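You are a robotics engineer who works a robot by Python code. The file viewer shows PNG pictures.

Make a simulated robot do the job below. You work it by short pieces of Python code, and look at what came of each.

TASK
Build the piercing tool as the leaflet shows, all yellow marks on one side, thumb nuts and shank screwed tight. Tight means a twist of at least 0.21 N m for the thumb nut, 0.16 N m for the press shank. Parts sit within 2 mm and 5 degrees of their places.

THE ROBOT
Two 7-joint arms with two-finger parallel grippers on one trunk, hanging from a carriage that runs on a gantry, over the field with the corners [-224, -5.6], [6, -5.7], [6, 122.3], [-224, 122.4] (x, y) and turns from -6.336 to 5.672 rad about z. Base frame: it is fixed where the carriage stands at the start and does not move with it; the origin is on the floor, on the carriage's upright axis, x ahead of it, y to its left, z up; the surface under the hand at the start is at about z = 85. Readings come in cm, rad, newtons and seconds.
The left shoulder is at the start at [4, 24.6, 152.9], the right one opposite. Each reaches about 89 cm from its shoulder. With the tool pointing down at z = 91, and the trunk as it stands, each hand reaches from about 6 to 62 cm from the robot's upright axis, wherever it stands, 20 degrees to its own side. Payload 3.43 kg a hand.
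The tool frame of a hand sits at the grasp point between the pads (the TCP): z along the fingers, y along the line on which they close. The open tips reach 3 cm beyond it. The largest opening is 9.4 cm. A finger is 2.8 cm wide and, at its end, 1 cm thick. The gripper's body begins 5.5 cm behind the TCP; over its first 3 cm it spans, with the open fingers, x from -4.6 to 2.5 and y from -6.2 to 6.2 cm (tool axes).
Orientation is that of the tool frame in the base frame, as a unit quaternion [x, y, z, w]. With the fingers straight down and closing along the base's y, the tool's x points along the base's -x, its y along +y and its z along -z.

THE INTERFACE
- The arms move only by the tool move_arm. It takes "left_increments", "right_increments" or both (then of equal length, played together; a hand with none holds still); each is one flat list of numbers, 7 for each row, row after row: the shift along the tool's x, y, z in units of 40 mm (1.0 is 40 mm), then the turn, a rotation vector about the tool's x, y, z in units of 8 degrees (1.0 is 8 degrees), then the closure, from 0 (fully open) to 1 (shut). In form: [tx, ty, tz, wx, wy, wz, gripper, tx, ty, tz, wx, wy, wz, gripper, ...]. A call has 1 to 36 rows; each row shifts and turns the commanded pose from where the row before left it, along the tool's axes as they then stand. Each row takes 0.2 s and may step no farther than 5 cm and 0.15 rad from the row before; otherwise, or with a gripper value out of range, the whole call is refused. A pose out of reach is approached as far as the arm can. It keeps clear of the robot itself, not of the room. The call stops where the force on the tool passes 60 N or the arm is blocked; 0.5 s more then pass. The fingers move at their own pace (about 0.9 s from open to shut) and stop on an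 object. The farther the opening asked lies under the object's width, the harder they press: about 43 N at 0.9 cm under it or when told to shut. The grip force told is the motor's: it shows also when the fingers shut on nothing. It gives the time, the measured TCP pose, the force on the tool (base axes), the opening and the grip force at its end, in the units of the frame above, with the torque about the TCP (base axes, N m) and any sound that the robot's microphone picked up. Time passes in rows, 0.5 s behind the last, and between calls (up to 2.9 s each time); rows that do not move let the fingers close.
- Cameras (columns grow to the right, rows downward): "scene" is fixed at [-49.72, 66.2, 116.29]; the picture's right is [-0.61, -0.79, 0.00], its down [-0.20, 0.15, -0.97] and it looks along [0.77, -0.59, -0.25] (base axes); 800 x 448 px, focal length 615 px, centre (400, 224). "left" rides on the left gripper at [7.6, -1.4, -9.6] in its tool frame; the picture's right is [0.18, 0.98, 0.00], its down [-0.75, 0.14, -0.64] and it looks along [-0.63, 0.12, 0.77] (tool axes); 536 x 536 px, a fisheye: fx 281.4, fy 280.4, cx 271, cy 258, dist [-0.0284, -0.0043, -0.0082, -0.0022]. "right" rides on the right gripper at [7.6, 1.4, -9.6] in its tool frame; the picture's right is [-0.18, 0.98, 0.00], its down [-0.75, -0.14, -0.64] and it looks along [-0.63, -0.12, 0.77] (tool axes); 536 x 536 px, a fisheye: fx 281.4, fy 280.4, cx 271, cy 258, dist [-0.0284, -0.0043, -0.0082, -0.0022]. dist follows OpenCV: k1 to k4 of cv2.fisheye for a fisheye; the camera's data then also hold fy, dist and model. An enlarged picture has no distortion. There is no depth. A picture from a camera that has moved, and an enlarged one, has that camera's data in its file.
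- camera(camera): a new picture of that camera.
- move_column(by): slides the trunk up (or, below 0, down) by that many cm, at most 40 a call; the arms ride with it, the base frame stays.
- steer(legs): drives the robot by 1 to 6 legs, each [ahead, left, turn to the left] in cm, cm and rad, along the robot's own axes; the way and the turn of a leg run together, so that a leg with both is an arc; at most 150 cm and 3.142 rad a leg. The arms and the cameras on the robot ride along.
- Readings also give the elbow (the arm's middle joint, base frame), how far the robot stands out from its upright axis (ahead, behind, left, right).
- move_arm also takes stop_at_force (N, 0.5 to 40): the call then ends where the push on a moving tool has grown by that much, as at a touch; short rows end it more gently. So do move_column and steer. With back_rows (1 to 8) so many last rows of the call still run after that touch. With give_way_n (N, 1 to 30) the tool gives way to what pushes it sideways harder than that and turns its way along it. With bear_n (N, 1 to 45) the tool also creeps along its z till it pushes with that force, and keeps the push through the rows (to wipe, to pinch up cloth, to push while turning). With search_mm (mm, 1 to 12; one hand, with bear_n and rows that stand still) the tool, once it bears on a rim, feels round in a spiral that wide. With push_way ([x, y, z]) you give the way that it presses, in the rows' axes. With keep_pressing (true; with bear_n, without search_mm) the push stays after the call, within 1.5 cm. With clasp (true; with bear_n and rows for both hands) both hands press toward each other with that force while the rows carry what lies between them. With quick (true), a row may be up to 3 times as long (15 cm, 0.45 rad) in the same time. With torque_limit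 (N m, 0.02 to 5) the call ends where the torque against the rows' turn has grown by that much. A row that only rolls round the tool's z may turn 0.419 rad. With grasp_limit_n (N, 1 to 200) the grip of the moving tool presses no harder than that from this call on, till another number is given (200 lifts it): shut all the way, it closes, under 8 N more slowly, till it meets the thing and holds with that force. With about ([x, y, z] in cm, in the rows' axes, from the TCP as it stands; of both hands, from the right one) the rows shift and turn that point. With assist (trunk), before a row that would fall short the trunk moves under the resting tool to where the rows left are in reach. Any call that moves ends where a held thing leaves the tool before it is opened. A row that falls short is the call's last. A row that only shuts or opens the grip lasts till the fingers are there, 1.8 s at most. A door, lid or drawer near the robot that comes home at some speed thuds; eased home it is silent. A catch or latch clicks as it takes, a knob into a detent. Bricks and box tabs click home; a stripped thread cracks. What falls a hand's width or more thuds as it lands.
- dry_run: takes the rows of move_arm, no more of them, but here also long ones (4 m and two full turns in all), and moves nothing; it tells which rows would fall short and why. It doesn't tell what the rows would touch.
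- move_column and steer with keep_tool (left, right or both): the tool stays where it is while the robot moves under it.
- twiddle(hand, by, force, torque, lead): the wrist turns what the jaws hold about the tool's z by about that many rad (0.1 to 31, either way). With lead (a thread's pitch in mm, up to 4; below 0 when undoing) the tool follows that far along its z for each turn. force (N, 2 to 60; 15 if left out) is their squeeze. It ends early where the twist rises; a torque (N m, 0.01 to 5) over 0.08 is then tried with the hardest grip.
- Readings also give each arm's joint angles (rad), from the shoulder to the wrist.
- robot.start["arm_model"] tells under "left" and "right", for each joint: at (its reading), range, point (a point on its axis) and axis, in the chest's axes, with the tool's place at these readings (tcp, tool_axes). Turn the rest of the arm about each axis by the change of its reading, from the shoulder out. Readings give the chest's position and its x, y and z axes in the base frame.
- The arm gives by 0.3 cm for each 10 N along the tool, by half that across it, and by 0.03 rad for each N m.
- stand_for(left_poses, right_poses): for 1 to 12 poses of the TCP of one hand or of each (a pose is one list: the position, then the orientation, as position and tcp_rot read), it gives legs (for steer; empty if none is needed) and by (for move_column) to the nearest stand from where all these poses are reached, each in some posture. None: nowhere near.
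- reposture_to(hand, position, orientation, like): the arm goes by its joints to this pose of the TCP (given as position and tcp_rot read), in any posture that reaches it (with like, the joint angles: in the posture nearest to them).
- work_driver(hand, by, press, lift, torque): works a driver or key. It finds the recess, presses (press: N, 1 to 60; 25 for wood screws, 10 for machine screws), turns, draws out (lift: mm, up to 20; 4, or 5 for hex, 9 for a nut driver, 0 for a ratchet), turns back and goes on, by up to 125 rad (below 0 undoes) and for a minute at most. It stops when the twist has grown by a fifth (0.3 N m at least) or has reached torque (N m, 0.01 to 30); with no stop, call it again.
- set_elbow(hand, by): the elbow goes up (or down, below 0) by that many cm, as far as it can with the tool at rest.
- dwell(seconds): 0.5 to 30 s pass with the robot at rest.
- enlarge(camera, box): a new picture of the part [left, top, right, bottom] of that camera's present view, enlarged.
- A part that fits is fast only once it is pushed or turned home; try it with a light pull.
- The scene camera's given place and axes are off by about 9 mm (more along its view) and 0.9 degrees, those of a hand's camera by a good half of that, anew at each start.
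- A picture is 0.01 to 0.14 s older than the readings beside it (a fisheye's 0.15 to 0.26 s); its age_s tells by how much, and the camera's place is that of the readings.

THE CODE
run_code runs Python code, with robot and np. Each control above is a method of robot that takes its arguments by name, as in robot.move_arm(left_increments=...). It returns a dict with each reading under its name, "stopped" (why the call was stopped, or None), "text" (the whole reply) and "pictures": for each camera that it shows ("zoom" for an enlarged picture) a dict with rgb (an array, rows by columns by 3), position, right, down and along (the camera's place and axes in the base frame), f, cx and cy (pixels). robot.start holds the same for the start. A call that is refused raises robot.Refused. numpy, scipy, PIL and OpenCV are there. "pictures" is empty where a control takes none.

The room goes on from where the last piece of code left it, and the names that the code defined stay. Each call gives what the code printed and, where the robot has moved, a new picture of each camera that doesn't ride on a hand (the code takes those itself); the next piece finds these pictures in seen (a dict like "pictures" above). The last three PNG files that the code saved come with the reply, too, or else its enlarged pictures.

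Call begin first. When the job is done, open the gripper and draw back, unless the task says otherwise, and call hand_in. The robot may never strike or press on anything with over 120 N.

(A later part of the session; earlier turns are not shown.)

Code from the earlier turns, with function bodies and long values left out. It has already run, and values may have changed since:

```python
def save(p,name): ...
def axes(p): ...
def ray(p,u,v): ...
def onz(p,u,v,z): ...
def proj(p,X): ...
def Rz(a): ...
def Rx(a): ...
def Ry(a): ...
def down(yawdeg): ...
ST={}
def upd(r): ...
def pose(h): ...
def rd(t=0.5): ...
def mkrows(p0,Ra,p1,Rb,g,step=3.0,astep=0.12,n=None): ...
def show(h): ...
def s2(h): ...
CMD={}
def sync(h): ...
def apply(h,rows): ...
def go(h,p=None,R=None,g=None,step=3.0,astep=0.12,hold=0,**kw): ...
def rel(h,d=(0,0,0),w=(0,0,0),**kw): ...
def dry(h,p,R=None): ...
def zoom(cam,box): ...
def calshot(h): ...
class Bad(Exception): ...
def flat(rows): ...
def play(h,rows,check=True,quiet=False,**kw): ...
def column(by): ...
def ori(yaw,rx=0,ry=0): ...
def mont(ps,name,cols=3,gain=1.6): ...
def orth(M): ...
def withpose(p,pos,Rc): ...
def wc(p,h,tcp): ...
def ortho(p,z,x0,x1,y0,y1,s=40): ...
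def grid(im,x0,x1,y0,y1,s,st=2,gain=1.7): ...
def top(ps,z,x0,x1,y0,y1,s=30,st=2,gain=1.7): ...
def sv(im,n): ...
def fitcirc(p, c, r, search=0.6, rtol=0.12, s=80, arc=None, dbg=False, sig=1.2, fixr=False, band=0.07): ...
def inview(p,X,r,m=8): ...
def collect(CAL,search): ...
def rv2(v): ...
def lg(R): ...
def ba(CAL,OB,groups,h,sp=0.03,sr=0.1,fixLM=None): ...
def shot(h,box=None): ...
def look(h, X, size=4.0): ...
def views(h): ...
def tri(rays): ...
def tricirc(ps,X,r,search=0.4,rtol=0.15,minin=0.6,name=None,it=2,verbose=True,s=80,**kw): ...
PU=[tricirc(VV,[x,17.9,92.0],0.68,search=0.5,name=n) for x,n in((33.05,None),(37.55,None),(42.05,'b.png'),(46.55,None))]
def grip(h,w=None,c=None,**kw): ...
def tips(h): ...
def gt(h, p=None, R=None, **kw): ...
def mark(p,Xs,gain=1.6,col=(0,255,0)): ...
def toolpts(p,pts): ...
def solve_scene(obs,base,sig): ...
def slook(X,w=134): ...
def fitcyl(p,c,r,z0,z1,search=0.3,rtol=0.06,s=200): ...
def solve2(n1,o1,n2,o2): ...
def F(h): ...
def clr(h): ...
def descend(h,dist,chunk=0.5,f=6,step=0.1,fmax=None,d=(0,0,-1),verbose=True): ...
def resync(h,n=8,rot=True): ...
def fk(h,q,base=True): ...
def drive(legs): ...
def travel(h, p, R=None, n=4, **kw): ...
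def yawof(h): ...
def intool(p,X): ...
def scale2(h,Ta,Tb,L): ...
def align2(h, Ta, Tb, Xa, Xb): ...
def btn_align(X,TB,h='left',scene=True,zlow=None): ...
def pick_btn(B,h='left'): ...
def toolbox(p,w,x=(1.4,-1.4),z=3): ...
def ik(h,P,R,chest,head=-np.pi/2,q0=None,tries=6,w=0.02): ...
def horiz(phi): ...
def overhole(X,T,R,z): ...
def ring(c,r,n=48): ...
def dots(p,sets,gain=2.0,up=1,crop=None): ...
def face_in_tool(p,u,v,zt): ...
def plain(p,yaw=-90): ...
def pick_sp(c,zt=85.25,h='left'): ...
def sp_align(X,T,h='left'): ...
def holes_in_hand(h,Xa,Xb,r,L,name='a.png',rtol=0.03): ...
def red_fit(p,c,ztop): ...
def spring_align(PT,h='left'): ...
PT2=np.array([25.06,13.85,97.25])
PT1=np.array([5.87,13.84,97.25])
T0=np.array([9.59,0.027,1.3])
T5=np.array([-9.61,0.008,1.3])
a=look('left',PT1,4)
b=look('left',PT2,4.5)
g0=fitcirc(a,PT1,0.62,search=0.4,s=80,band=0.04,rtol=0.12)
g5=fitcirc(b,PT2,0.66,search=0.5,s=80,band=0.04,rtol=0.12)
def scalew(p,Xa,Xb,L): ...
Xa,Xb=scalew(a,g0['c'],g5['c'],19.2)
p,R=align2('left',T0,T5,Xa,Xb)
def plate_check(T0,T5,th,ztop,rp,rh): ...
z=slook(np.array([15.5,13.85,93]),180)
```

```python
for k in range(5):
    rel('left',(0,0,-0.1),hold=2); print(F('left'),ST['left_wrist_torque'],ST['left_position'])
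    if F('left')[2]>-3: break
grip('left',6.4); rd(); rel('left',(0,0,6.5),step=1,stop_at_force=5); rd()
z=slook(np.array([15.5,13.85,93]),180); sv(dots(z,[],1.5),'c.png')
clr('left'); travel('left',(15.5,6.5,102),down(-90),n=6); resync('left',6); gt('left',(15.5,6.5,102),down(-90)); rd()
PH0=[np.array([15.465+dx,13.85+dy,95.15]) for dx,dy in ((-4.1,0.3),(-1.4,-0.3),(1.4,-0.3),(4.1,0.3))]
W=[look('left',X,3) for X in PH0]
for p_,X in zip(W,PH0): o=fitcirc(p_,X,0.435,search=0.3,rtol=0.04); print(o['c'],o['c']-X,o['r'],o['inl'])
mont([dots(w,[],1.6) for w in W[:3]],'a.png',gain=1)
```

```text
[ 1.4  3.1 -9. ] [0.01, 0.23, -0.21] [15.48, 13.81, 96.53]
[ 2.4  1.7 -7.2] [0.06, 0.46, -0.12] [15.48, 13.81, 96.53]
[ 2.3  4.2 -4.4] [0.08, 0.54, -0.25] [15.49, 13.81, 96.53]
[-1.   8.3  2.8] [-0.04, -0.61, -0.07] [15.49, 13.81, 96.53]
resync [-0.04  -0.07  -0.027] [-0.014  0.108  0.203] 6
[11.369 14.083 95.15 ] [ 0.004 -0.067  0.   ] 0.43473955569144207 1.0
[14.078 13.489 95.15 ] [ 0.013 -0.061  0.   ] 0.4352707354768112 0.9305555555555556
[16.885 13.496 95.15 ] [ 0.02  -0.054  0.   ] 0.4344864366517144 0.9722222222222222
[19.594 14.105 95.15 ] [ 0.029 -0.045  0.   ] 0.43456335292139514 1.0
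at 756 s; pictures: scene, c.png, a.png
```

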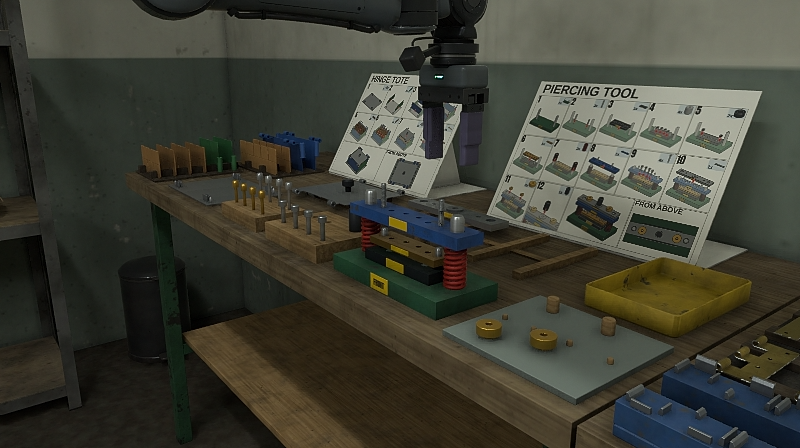

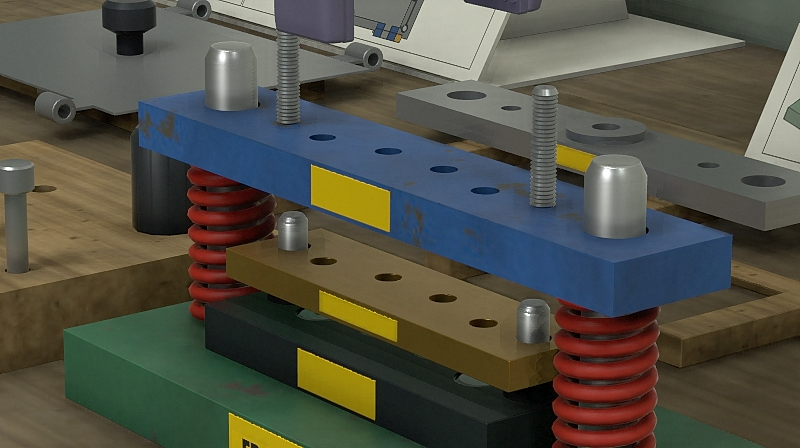

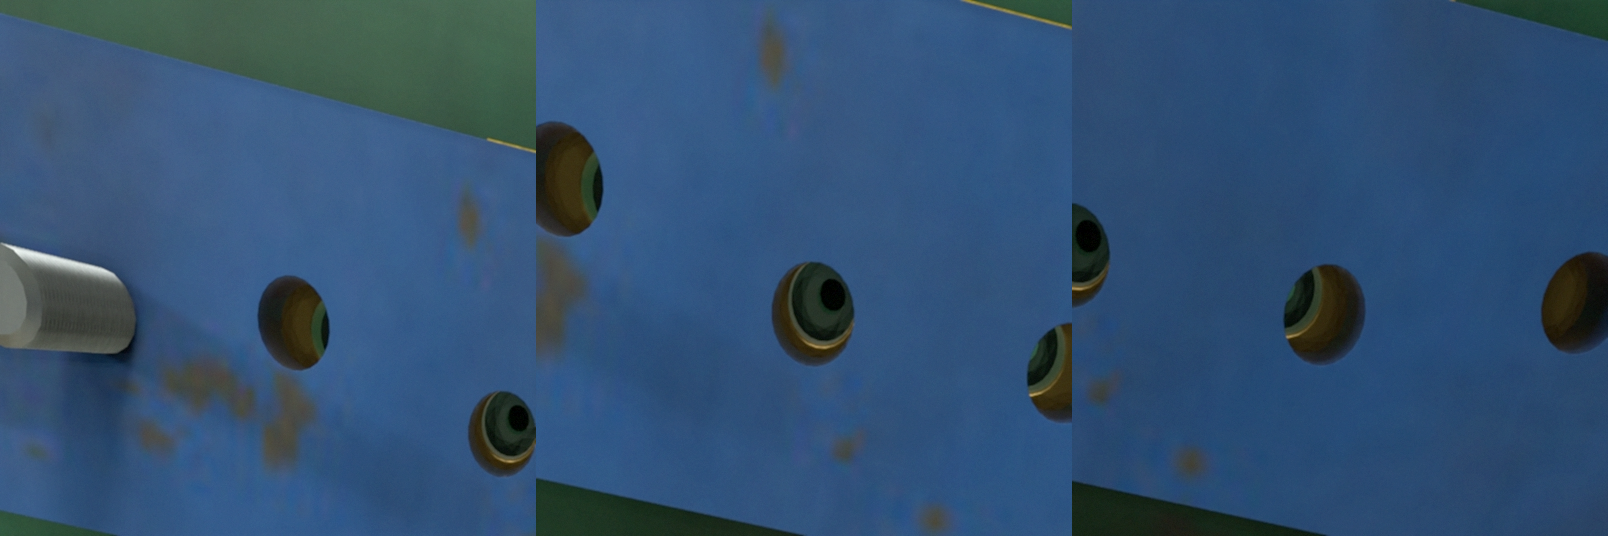

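```python
PH=[np.array([15.48+dx,13.80+dy,95.18]) for dx,dy in ((-4.1,0.3),(-1.4,-0.3),(1.4,-0.3),(4.1,0.3))]
def pick_punch(c,yaw=0,h='left'):
    c=np.array([c[0],c[1],91.8]); grip(h,2.4)
    travel(h,(c[0],c[1],94),down(yaw),n=3); resync(h,6); gt(h,(c[0],c[1],93),down(yaw)); rd()
    a=look(h,c-[0,0,1],5); o=fitcirc(a,c,0.64,search=0.35,s=100,band=0.04,rtol=0.08); print(o)
    if o['inl']<0.4: mont([a],'a.png'); raise Bad('fit')
    gt(h,(o['c'][0],o['c'][1],92.3)); r=descend(h,1.25,chunk=1.3,step=0.25,f=4)
    grip(h,0,grasp_limit_n=20); rd(); show(h)
    r=rel(h,(0,0,1.0),step=0.25,stop_at_force=8); r=rel(h,(0,0,4.0),step=0.7,stop_at_force=8); rd(); show(h)
    t=tips(h); b=look(h,t-[0,0,2],7); z=slook(t-[0,0,2.5])
    mont([dots(a,[ring(o['c'],o['r'])],1.5),dots(b,[[t,t-[0,0,5]]],1.5),dots(z,[[t-[0,0,k] for k in range(7)]],1.5,up=2,crop=(t-[0,0,2.7],268))],'a.png',gain=1)
gt('left',(24,8,102),down(-45)); gt('left',(33,14,101),down(0))
pick_punch(PU[0])
```

```text
Traceback (most recent call last):
  File "code33", line 5, in travel
    for i in range(1,n+1): r=gt(h,p0+(p-p0)*i/n,Ra@rv2(rv*i/n),**kw)
                             ~~^^^^^^^^^^^^^^^^^^^^^^^^^^^^^^^^^^^^^
  File "code18", line 10, in gt
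    return go(h,p-R@np.array([0,0,3.0]),R,**kw)
  File "code9", line 25, in go
    return play(h,mkrows(p0,Ra,p,R,GR[h],step,astep)+[[0]*6+[GR[h]]]*hold,**kw)
  File "code10", line 10, in play
    if not t.startswith('every row is in reach'): raise Bad('dry: '+t)
                                                  ^^^^^^^^^^^^^^^^^^^^
Bad: dry: left hand would fall short: row 1 (row 1: the arm would meet the robot's body; short by 2.7 cm and 0.0 rad; another posture of the arm reaches the last pose; with assist the robot looks for a place from which the rows are in reach)
at 761 s; pictures: scene
```

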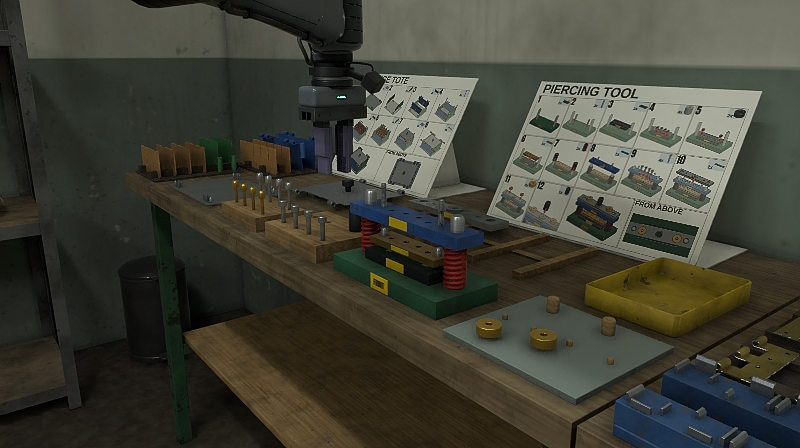

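```python
show('left'); print(ST['left_elbow'])
r=drive([[-7,0,0]]); gt('left',(33,15,101),down(0)); show('left')
r=upd(robot.set_elbow(hand='left',by=2)); show('left'); print(ST['left_elbow'])
print(dry('left',(33,17.9,94),down(0))); print(dry('left',(46.6,17.9,94),down(0)))
```

```text
left p [ 32.87  15.28 101.77] ypr [ 0.229  0.115 -0.114] F [-1.1, 0.0, 0.0] T [-0.03, -0.03, -0.05] w 2.37 gf 0.1 j [-0.328, -0.206, 0.394, 1.885, 0.684, -1.484, 0.466]
[14.53, 44.32, 126.23]
None [-4.15, 47.72, -1.586] [-4.32, 47.6, 159.1]
left p [ 33.22  15.12 103.84] ypr [0.229 0.    0.   ] F [-0.1, -0.3, -0.4] T [0.01, -0.03, 0.02] w 2.37 gf 0.1 j [-0.202, -0.023, 0.236, 1.796, 0.742, -1.604, 0.613]
left p [ 33.19  15.21 104.01] ypr [ 0.229  0.    -0.115] F [0.0, -0.1, -0.5] T [-0.02, 0.0, 0.04] w 2.37 gf 0.0 j [-0.202, -0.026, 0.237, 1.798, 0.74, -1.602, 0.609]
[20.19, 47.09, 125.17]
every row is in reach
every row is in reach
at 765 s; pictures: scene
```

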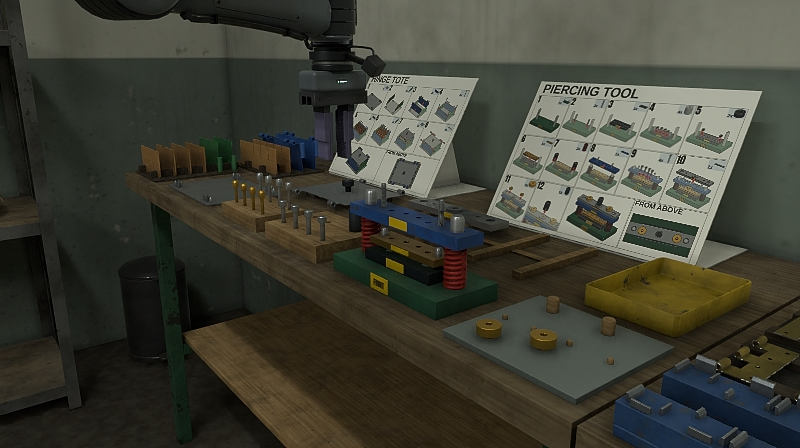

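```python
gt('left',(33,17,100),down(0))
pick_punch(PU[0])
```

```text
resync [ 0.157  0.035 -0.108] [-0.095  0.057  0.229] 6
{'c': array([33.262, 17.826, 91.8  ]), 'r': np.float64(0.6271493322297697), 'inl': np.float64(0.8888888888888888), 'score': np.float64(0.9463364693181888)}
  tips [33.262 17.826 91.05 ] meas [33.16  17.916 91.18 ] F [-0.1 -0.3  0. ] T [0.02, -0.01, 0.0] 
left p [33.16 17.91 94.18] ypr [-0.229  0.     0.115] F [0.2, -0.2, -0.1] T [0.02, -0.02, 0.03] w 1.28 gf 17.4 j [-0.15, -0.216, 0.515, 1.55, 0.414, -1.288, 0.635]
left p [33.1  17.83 99.19] ypr [-0.229  0.     0.115] F [-0.1, 0.0, -0.2] T [-0.04, 0.01, 0.01] w 1.28 gf 17.0 j [-0.223, -0.168, 0.407, 1.724, 0.497, -1.436, 0.653]
at 776 s; pictures: scene, a.png
```

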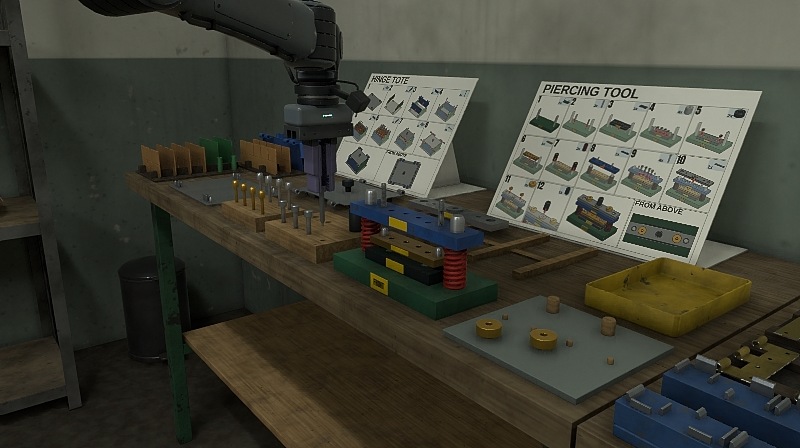

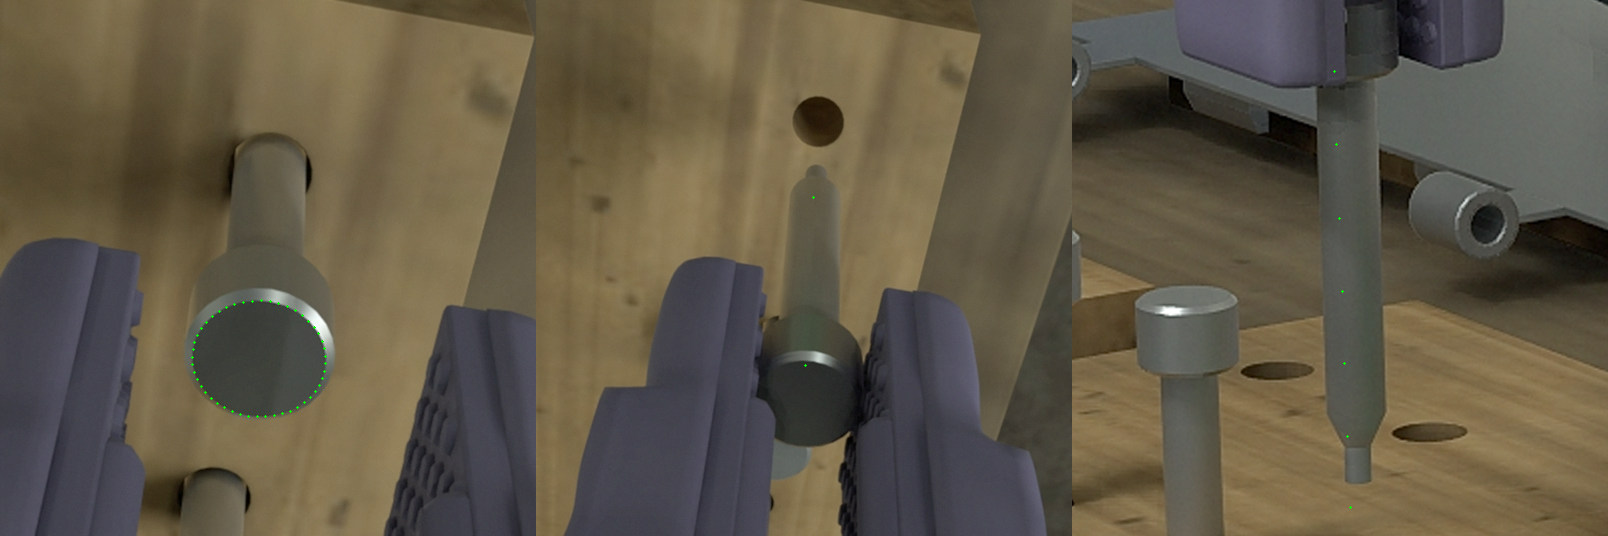

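```python
def punch_align(X,h='left',name='a.png'):
    rd(); t=tips(h); b=look(h,X+[0,0,1.5],5); z=slook(X+[0,0,2.5])
    oh=fitcirc(b,X,0.435,search=0.4,rtol=0.03,band=0.04); sh=fitcirc(z,X,0.435,search=0.3,rtol=0.04)
    pa=fitcyl(b,t,0.4,t[2]-4.2,t[2]-2.6,search=0.3,rtol=0.04); pz=fitcyl(z,t,0.4,t[2]-4.5,t[2]-3.3,search=0.4,rtol=0.04); pz2=fitcyl(z,t,0.4,t[2]-1.7,t[2]-0.5,search=0.4,rtol=0.04)
    ea=(oh['c'][:2]-pa['pt'])@pa['n']; ez=(sh['c'][:2]-pz['pt'])@pz['n']; e=solve2(pa['n'],ea,pz['n'],ez)
    print('hand %.3f dia %.2f inl %.2f | scene %.3f dia %.2f inl %.2f lean deg %.2f ->'%(ea,pa['dia'],oh['inl'],ez,pz['dia'],sh['inl'],np.degrees((pz2['off']-pz['off'])/2.8)),e,'hole-tool',oh['c'][:2]-t[:2])
    mont([dots(b,[ring(oh['c'],0.435),ring([*pa['pt'],t[2]-4.2],0.4)],1.5),dots(z,[ring(sh['c'],0.435),ring([*pz['pt'],t[2]-4.2],0.4),ring([*pz2['pt'],t[2]-1],0.4)],1.5,up=2,crop=(X+[0,0,2.8],268))],name,cols=2,gain=1)
    return e
def to_hole(X,yaw=0):
    t=tips('left'); gt('left',(t[0],t[1],105.5),step=1.5); gt('left',(X[0]+3,X[1]-1,105.5),down(yaw)); travel('left',(X[0],X[1],103),n=3); resync('left',5); gt('left',(X[0],X[1],102.3),down(yaw)); show('left')
X=PH[0]; 
t=tips('left'); gt('left',(t[0],t[1],105.5),step=1.5); gt('left',(22,14,105.5)); gt('left',(X[0],X[1],105.5)); travel('left',(X[0],X[1],103),n=3); resync('left',5); gt('left',(X[0],X[1],102.3),down(0)); show('left')
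e=punch_align(X)
```

```text
resync [-0.128  0.038  0.058] [ 0.183 -0.023 -0.252] 5
left p [ 11.41  14.12 105.19] ypr [-0.344  0.001  0.229] F [-0.5, -0.4, 0.8] T [0.02, 0.02, 0.0] w 1.28 gf 17.2 j [-0.192, 0.141, -0.461, 1.861, 0.613, -1.639, 1.447]
hand -0.077 dia 0.81 inl 0.85 | scene 0.035 dia 0.79 inl 0.97 lean deg -0.36 -> [ 0.129 -0.062] hole-tool [ 0.    -0.053]
at 783 s; pictures: scene, a.png
```

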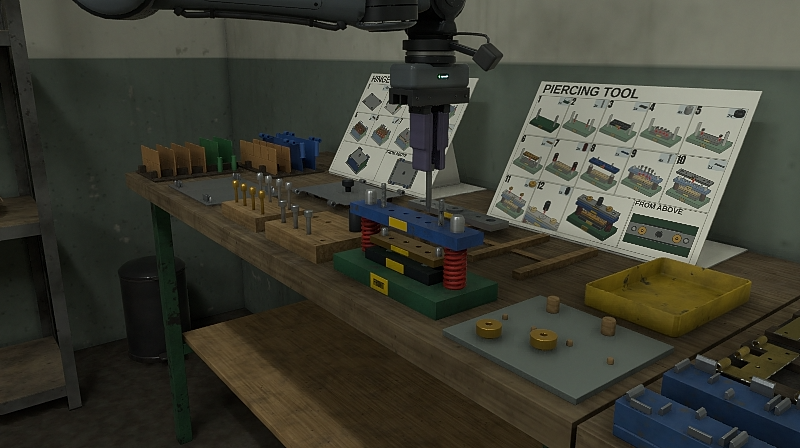

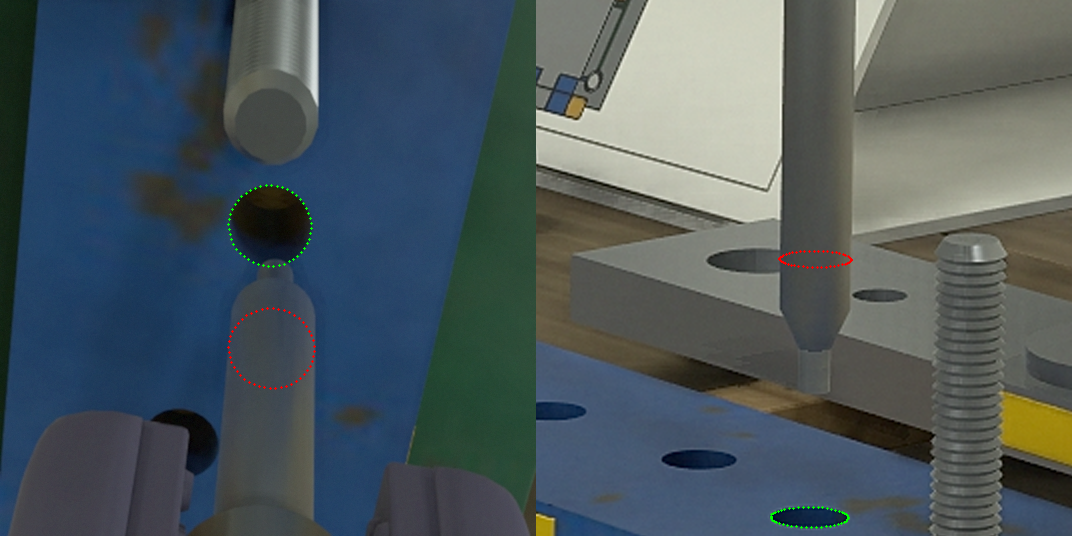

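```python
def insert_punch(e,X):
    rel('left',(e[0],e[1],-1.0),step=0.5)
    r=descend('left',1.5,chunk=0.75,step=0.12,f=5)
    if not r['stopped']: r=descend('left',4.7,chunk=1.2,step=0.15,f=6)
    if tips('left')[2]<95.5:
        rel('left',(0,0,0.05)); grip('left',2.2); rel('left',(0,0,4),step=1); ok=True
    else: ok=False
    z=slook(np.array([15.5,13.85,93.5]),150); sv(dots(z,[],1.5),'c.png'); return ok
print(insert_punch(e,X))
```

```text
tips [ 11.509  14.038 100.55 ] meas [ 11.53   14.006 100.58 ] F [ 0.4 -0.1 -0.1] T [0.0, 0.0, 0.04] 
  tips [11.509 14.038 99.8  ] meas [11.47  14.062 99.74 ] F [-0.1  1.1  0.3] T [0.08, -0.01, 0.0] 
  tips [11.509 14.038 98.6  ] meas [11.54  13.966 98.62 ] F [-0.5  0.  -0.4] T [0.01, -0.03, 0.0] 
  tips [11.509 14.038 97.4  ] meas [11.57  14.122 97.49 ] F [ 0.2  0.5 -0.1] T [-0.02, -0.05, 0.02] 
  tips [11.509 14.038 96.2  ] meas [11.58  14.152 96.31 ] F [ 0.3 -0.8  0.8] T [-0.01, -0.03, -0.01] 
  tips [11.509 14.038 95.1  ] meas [11.49  14.026 95.13 ] F [ 0.4  1.  -0.2] T [0.03, -0.02, 0.03] 
True
at 800 s; pictures: scene, c.png
```

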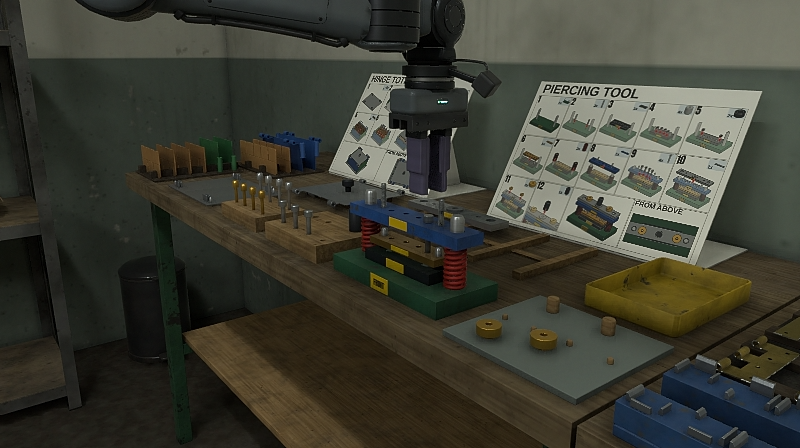

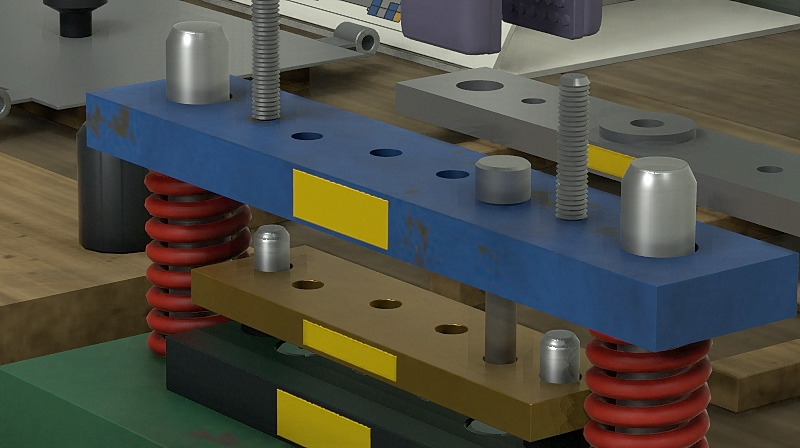

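```python
def fetch_punch(k,X):
    t=tips('left'); gt('left',(t[0],t[1],101.5)); gt('left',(27,16,101.5)); gt('left',(PU[k][0],PU[k][1],100)); pick_punch(PU[k])
    t=tips('left'); gt('left',(t[0],t[1],105.5),step=1.5); gt('left',(26,14,105.5)); gt('left',(X[0],X[1],105.5)); travel('left',(X[0],X[1],103),n=3); resync('left',5); gt('left',(X[0],X[1],102.3),down(0)); show('left')
    return punch_align(X,name='b.png')
X=PH[3]; e=fetch_punch(1,X)
```

```text
resync [-0.029 -0.122  0.038] [ 0.038  0.057 -0.   ] 6
{'c': array([37.704, 17.767, 91.8  ]), 'r': np.float64(0.6292974574819961), 'inl': np.float64(0.7777777777777778), 'score': np.float64(0.9566030680976372)}
  tips [37.704 17.767 91.05 ] meas [37.79 18.01 91.07] F [-0.2  0.2  0.1] T [0.01, 0.01, -0.05] 
left p [37.78 18.01 94.06] ypr [0. 0. 0.] F [-0.6, -0.4, -0.3] T [-0.01, -0.02, -0.04] w 1.27 gf 17.4 j [-0.106, -0.166, 0.632, 1.503, 0.278, -1.309, 0.67]
left p [37.68 17.98 99.04] ypr [0. 0. 0.] F [0.5, -1.0, 0.1] T [0.01, -0.02, 0.02] w 1.27 gf 17.2 j [-0.166, -0.152, 0.562, 1.681, 0.328, -1.452, 0.681]
resync [0.044 0.248 0.   ] [ 0.023 -0.023 -0.   ] 5
left p [ 19.59  14.08 105.34] ypr [0. 0. 0.] F [-0.2, -0.7, -1.0] T [0.0, 0.01, 0.01] w 1.27 gf 17.4 j [-0.276, 0.066, -0.147, 1.902, 0.449, -1.625, 1.297]
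hand 0.070 dia 0.82 inl 0.86 | scene 0.240 dia 0.79 inl 0.96 lean deg 0.05 -> [0.265 0.103] hole-tool [0.049 0.076]
at 823 s; pictures: scene, a.png, b.png
```

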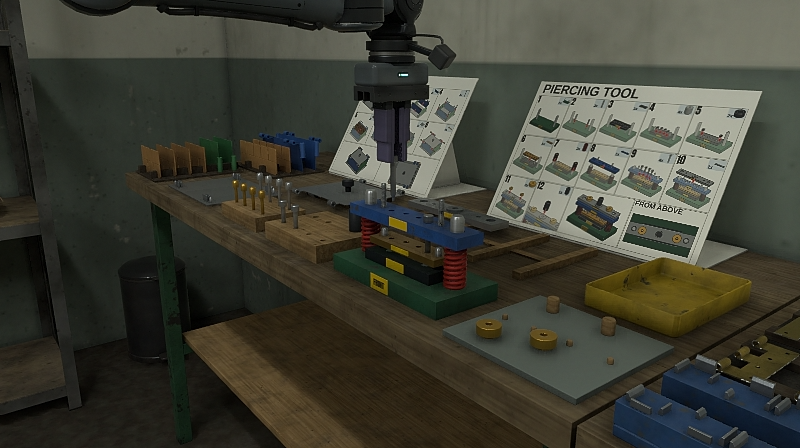

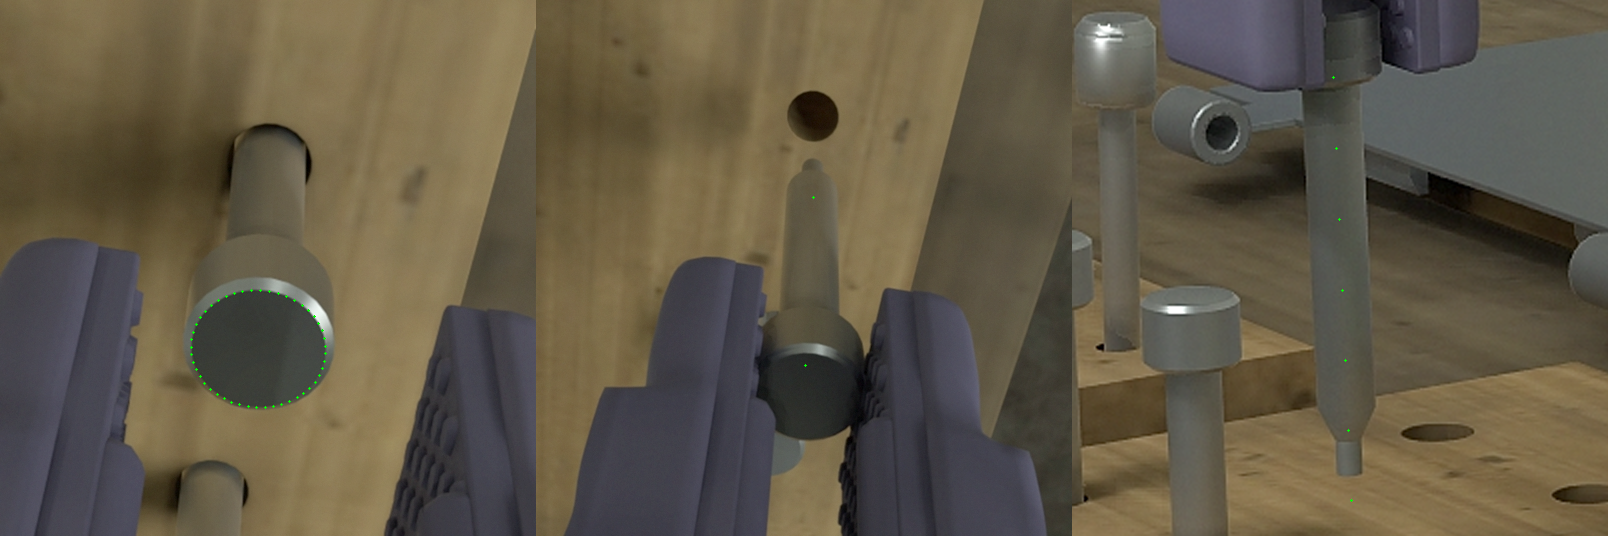

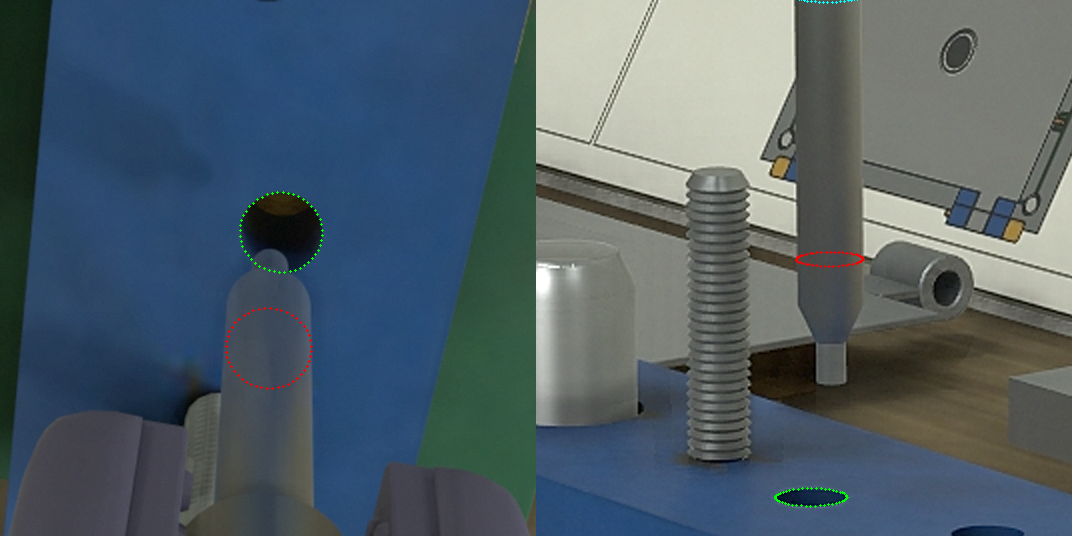

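```python
def finish_punch(e,X):
    for k in range(3):
        rel('left',(e[0],e[1],0)); e=punch_align(X,name='b.png')
        if np.linalg.norm(e)<0.1: return insert_punch(e*0.7,X)
    return False
ok=finish_punch(e,X); print(ok)
if ok: X=PH[2]; e=fetch_punch(2,X)
```

```text
hand 0.042 dia 0.82 inl 1.00 | scene 0.031 dia 0.79 inl 0.96 lean deg 0.15 -> [-0.004  0.042] hole-tool [-0.22  0.02]
  tips [ 19.842  14.232 100.55 ] meas [ 20.    14.12 100.56] F [-1.  -0.3 -0.1] T [0.01, 0.0, 0.02] 
  tips [19.842 14.232 99.8  ] meas [19.81 14.11 99.85] F [-0.4  0.6  0.3] T [0.0, 0.02, -0.05] 
  tips [19.842 14.232 98.6  ] meas [19.94 14.09 98.6 ] F [ 0.6 -1.  -0.7] T [-0.03, -0.02, -0.05] 
  tips [19.842 14.232 97.4  ] meas [19.82 14.1  97.42] F [-0.6  0.2 -0.2] T [-0.02, -0.03, 0.01] 
  tips [19.842 14.232 96.2  ] meas [19.86 14.25 96.25] F [ 0.3  0.1 -0.1] T [-0.02, 0.02, 0.01] 
  tips [19.842 14.232 95.1  ] meas [19.85  14.116 95.2  ] F [-0.4 -1.   0.4] T [0.02, 0.02, 0.06] 
True
resync [-0.023 -0.008  0.147] [0.057 0.134 0.038] 6
{'c': array([42.259, 17.906, 91.8  ]), 'r': np.float64(0.6386193804137598), 'inl': np.float64(0.7638888888888888), 'score': np.float64(0.9741881623735039)}
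  tips [42.259 17.906 91.05 ] meas [42.328 17.788 91.   ] F [-0.3 -0.6  0.6] T [0.03, 0.03, 0.01] 
left p [42.3  17.8  93.98] ypr [-0.114 -0.344 -0.229] F [0.4, 0.1, -0.3] T [0.03, -0.02, 0.0] w 1.26 gf 20.2 j [-0.04, -0.115, 0.742, 1.428, 0.225, -1.306, 0.618]
left p [42.25 17.93 99.03] ypr [ 0.001 -0.344 -0.229] F [0.8, 1.0, -1.1] T [0.02, -0.03, 0.02] w 1.26 gf 20.9 j [-0.096, -0.117, 0.688, 1.611, 0.265, -1.452, 0.625]
resync [-0.02   0.036 -0.086] [-0.229 -0.367  0.046] 5
left p [ 16.81  13.4  105.39] ypr [-0.115  0.115 -0.   ] F [-0.6, 0.2, 0.5] T [-0.01, 0.03, -0.01] w 1.26 gf 20.0 j [-0.253, 0.075, -0.211, 1.887, 0.375, -1.628, 1.431]
hand -0.002 dia 0.83 inl 0.86 | scene 0.258 dia 0.79 inl 0.89 lean deg 0.15 -> [0.364 0.043] hole-tool [0.071 0.057]
at 863 s; pictures: scene, c.png, a.png, b.png
```

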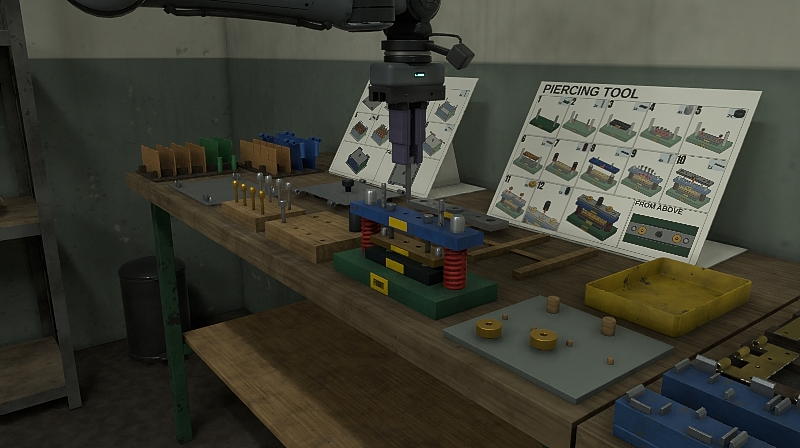

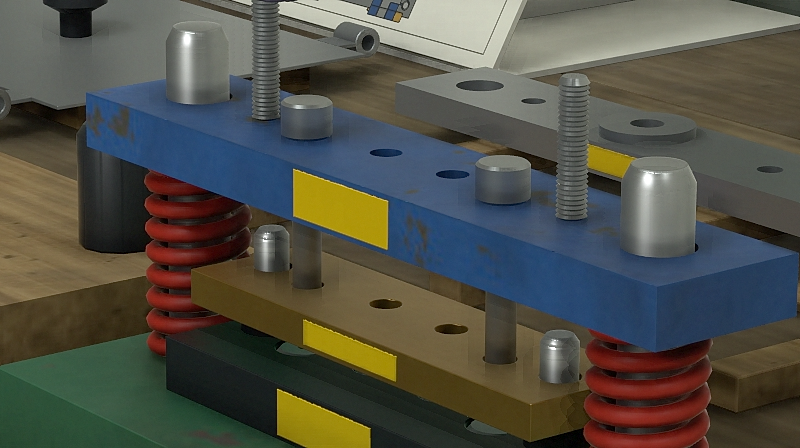

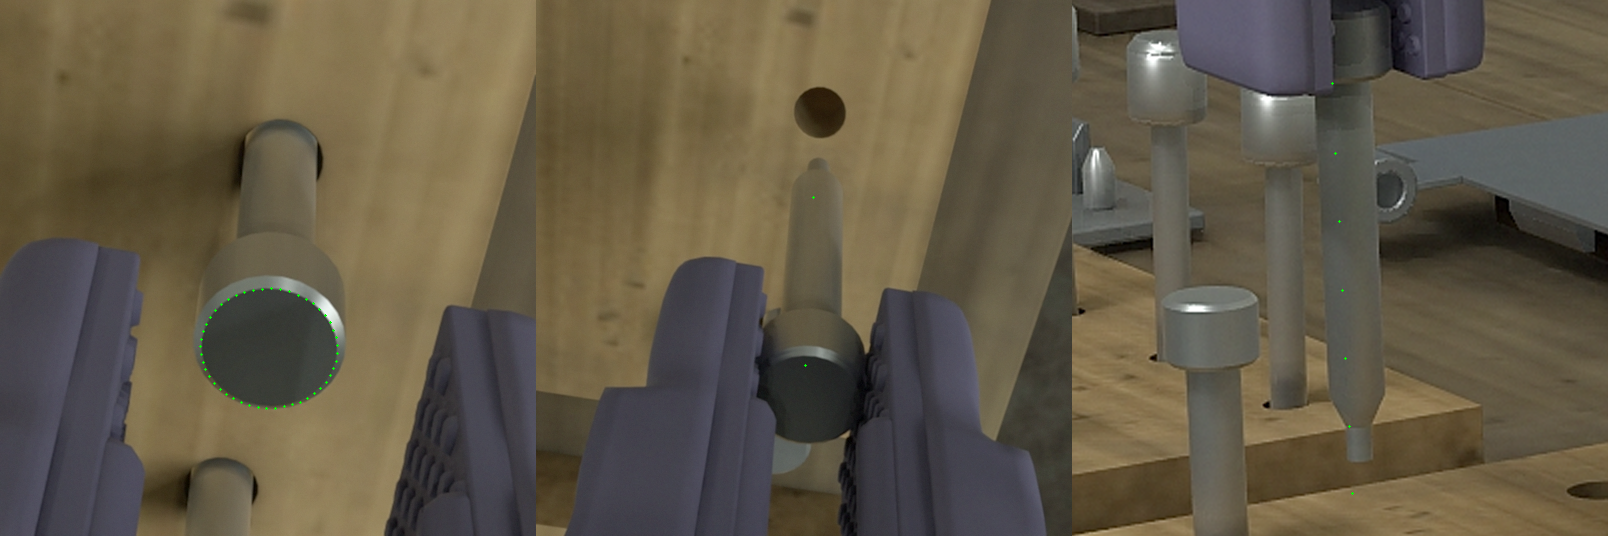

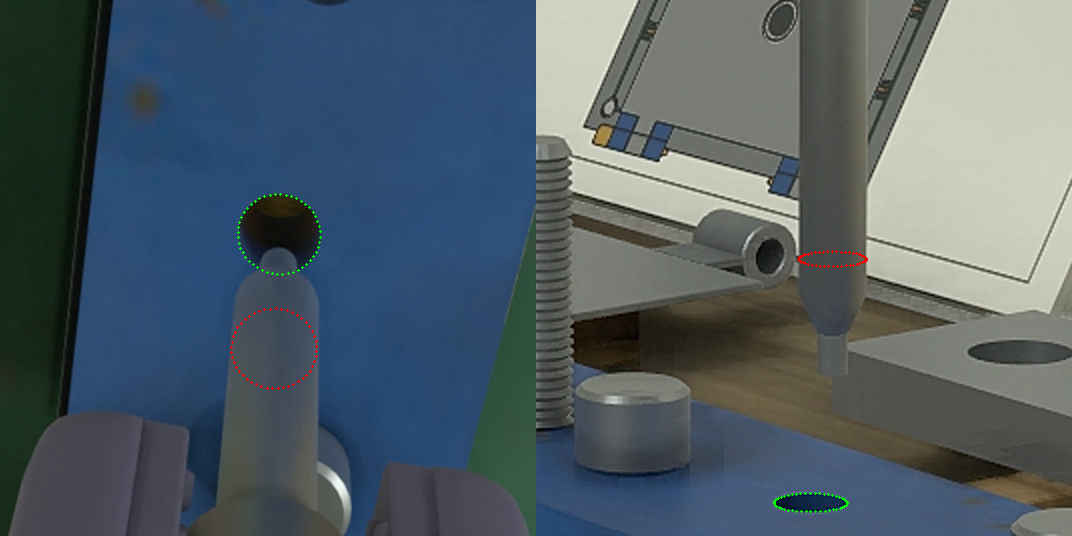

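```python
ok=finish_punch(e,X); print(ok)
if ok: X=PH[1]; e=fetch_punch(3,X)
```

```text
hand 0.025 dia 0.83 inl 1.00 | scene -0.031 dia 0.79 inl 0.90 lean deg -0.05 -> [-0.071  0.016] hole-tool [-0.358  0.031]
  tips [ 17.194  13.554 100.55 ] meas [ 17.174  13.47  100.52 ] F [ 0.8 -0.2 -1.3] T [-0.01, -0.04, 0.0] 
  tips [17.194 13.554 99.8  ] meas [17.164 13.594 99.76 ] F [ 1.   1.5 -0.2] T [-0.01, -0.01, 0.01] 
  tips [17.194 13.554 98.6  ] meas [17.264 13.52  98.61 ] F [ 0.3 -0.4  0.3] T [0.04, 0.0, 0.01] 
  tips [17.194 13.554 97.4  ] meas [17.144 13.434 97.38 ] F [ 0.2  0.9 -1.3] T [0.01, 0.01, 0.02] 
  tips [17.194 13.554 96.2  ] meas [17.204 13.47  96.2  ] F [-0.1  0.3 -1.2] T [-0.01, -0.03, -0.02] 
  tips [17.194 13.554 95.1  ] meas [17.164 13.43  95.15 ] F [ 0.9  0.7 -0.1] T [0.0, -0.01, 0.01] 
True
resync [ 0.037 -0.094 -0.003] [-0.019  0.229 -0.115] 6
{'c': array([46.771, 17.885, 91.8  ]), 'r': np.float64(0.6288699193441275), 'inl': np.float64(0.9861111111111112), 'score': np.float64(0.92110589214619)}
  tips [46.771 17.885 91.05 ] meas [46.768 17.9   90.98 ] F [-0.4 -1.1 -0.1] T [0.01, 0.02, 0.0] 
left p [46.8  17.9  93.97] ypr [-0.    -0.115  0.458] F [-0.8, 0.5, -0.9] T [0.01, 0.04, 0.0] w 1.28 gf 17.5 j [-0.007, -0.017, 0.808, 1.337, 0.059, -1.323, 0.717]
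left p [46.68 17.91 99.05] ypr [-0.    -0.115  0.458] F [0.5, 0.7, 0.0] T [-0.01, 0.0, 0.02] w 1.28 gf 17.5 j [-0.04, -0.042, 0.794, 1.524, 0.073, -1.47, 0.714]
resync [ 0.036 -0.006  0.008] [ 0.16  -0.115  0.115] 5
left p [ 13.89  13.52 105.27] ypr [ 0.114 -0.115  0.114] F [0.2, 0.4, -0.3] T [-0.01, 0.0, 0.04] w 1.28 gf 17.2 j [-0.243, 0.082, -0.267, 1.878, 0.26, -1.627, 1.604]
hand 0.057 dia 0.82 inl 0.78 | scene 0.325 dia 0.79 inl 0.97 lean deg 0.41 -> [0.387 0.104] hole-tool [0.18  0.036]
at 904 s; pictures: scene, c.png, a.png, b.png
```

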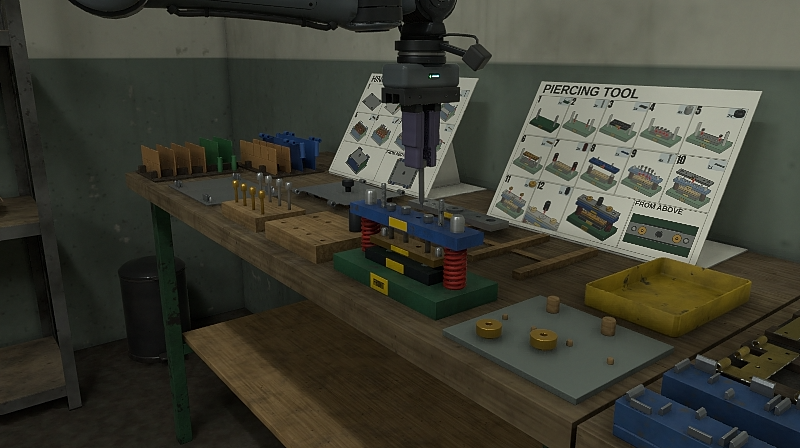

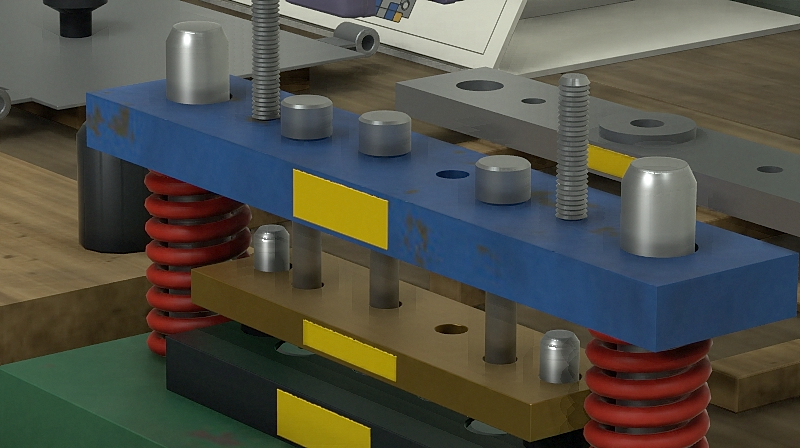

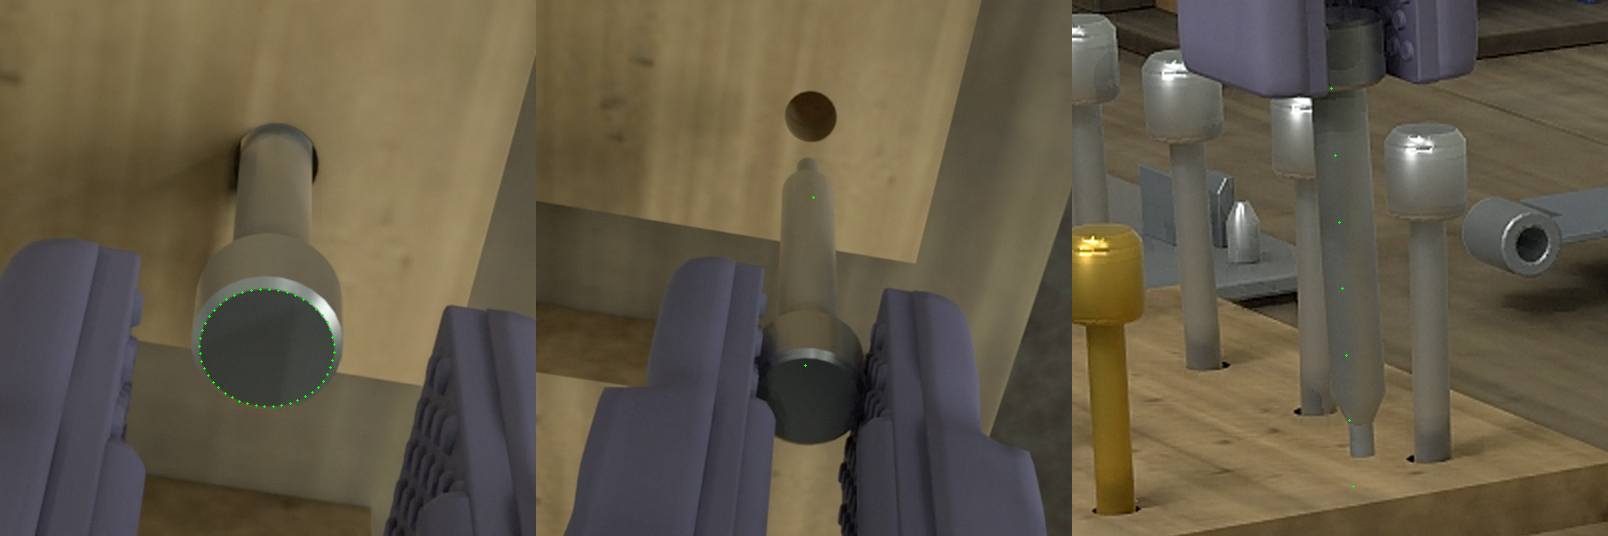

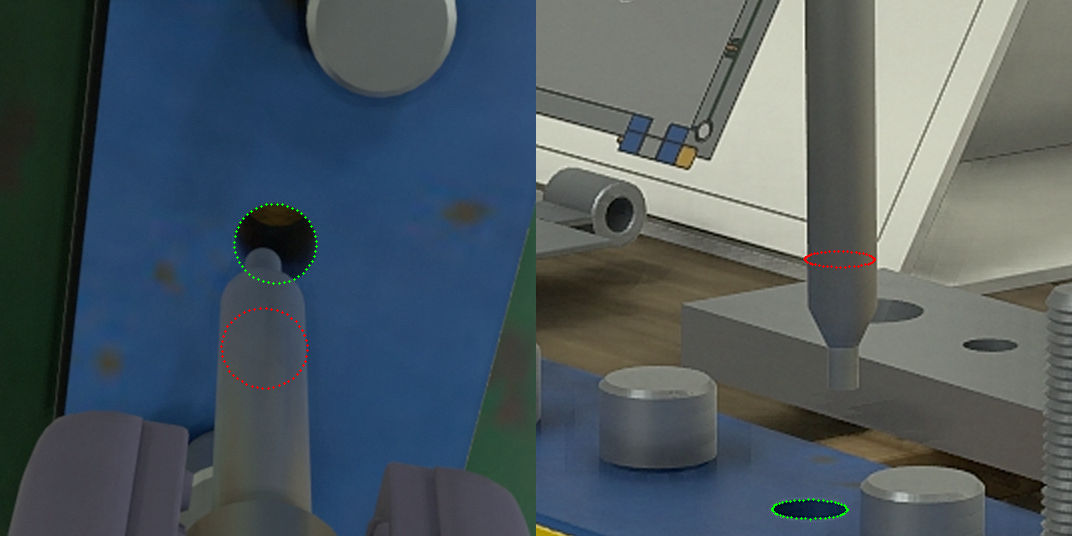

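```python
ok=finish_punch(e,X); print(ok)
if ok:
    t=tips('left'); gt('left',(t[0],t[1],101.5)); gt('left',(20,5,103)); r=drive([[10,0,0]]); column(-6); grip('left',6.4); show('left')
    travel('left',(36.5,-14.2,97),down(0),n=4); travel('left',(36.5,-14.2,93),n=3); resync('left',7); gt('left',(36.5,-14.2,92),down(0)); rd(); show('left')
    Ga=np.array([26.95,-14.2,87.42]); Gb=Ga+[19.2,0,0]
    a=look('left',Ga,4.5); b=look('left',Gb,4.5); f=shot('left')
    o0=fitcirc(a,Ga,0.93,search=0.4,rtol=0.03,band=0.04); o5=fitcirc(b,Gb,0.93,search=0.5,rtol=0.03,band=0.04); print(o0,o5,np.linalg.norm(o5['c']-o0['c']))
    mont([dots(a,[ring(o0['c'],o0['r'])],1.3),dots(b,[ring(o5['c'],o5['r'])],1.3),f],'a.png',gain=1)
```

```text
hand -0.017 dia 0.83 inl 0.94 | scene 0.002 dia 0.82 inl 0.97 lean deg 0.15 -> [ 0.022 -0.015] hole-tool [-0.163 -0.078]
  tips [ 14.482  13.594 100.55 ] meas [ 14.436  13.496 100.32 ] F [-0.1  0.7 -0.2] T [0.06, 0.02, -0.01] 
  tips [14.482 13.594 99.8  ] meas [14.346 13.616 99.67 ] F [ 0.4  0.4 -0.6] T [0.02, 0.01, 0.0] 
  tips [14.482 13.594 98.6  ] meas [14.42  13.482 98.48 ] F [ 0.6 -0.5 -0.5] T [0.03, -0.03, 0.01] 
  tips [14.482 13.594 97.4  ] meas [14.526 13.556 97.41 ] F [-0.5 -0.1  0. ] T [-0.02, -0.01, 0.0] 
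  tips [14.482 13.594 96.2  ] meas [14.346 13.556 96.2  ] F [-0.2  0.   0.3] T [-0.03, 0.01, 0.03] 
  tips [14.482 13.594 95.1  ] meas [14.466 13.466 95.12 ] F [-0.8  0.4  2.8] T [0.03, 0.0, 0.02] 
True
None [-4.36, 37.65, -1.584] [-4.42, 37.73, 159.07]
left p [19.73 -4.82 99.98] ypr [0.    0.    0.115] F [0.2, -0.6, 0.3] T [0.01, -0.01, 0.02] w 6.35 gf 0.0 j [-0.028, 0.021, -0.061, 1.684, 0.218, -1.662, 1.429]
resync [0.132 0.071 0.006] [ 0.205  0.065 -0.016] 7
left p [ 36.38 -14.23  94.88] ypr [0.    0.    0.229] F [-0.3, 0.3, -0.1] T [0.07, -0.01, -0.01] w 6.35 gf 0.1 j [0.353, 0.105, 0.319, 1.052, 0.108, -1.422, 1.141]
{'c': array([ 27.005, -14.192,  87.42 ]), 'r': np.float64(0.9381649242113346), 'inl': np.float64(0.75), 'score': np.float64(0.716613085519757)} {'c': array([ 46.33 , -14.181,  87.42 ]), 'r': np.float64(0.9325285237573577), 'inl': np.float64(0.6805555555555556), 'score': np.float64(0.6011846402161543)} 19.325618427785287
at 934 s; pictures: scene, b.png, c.png, a.png
```

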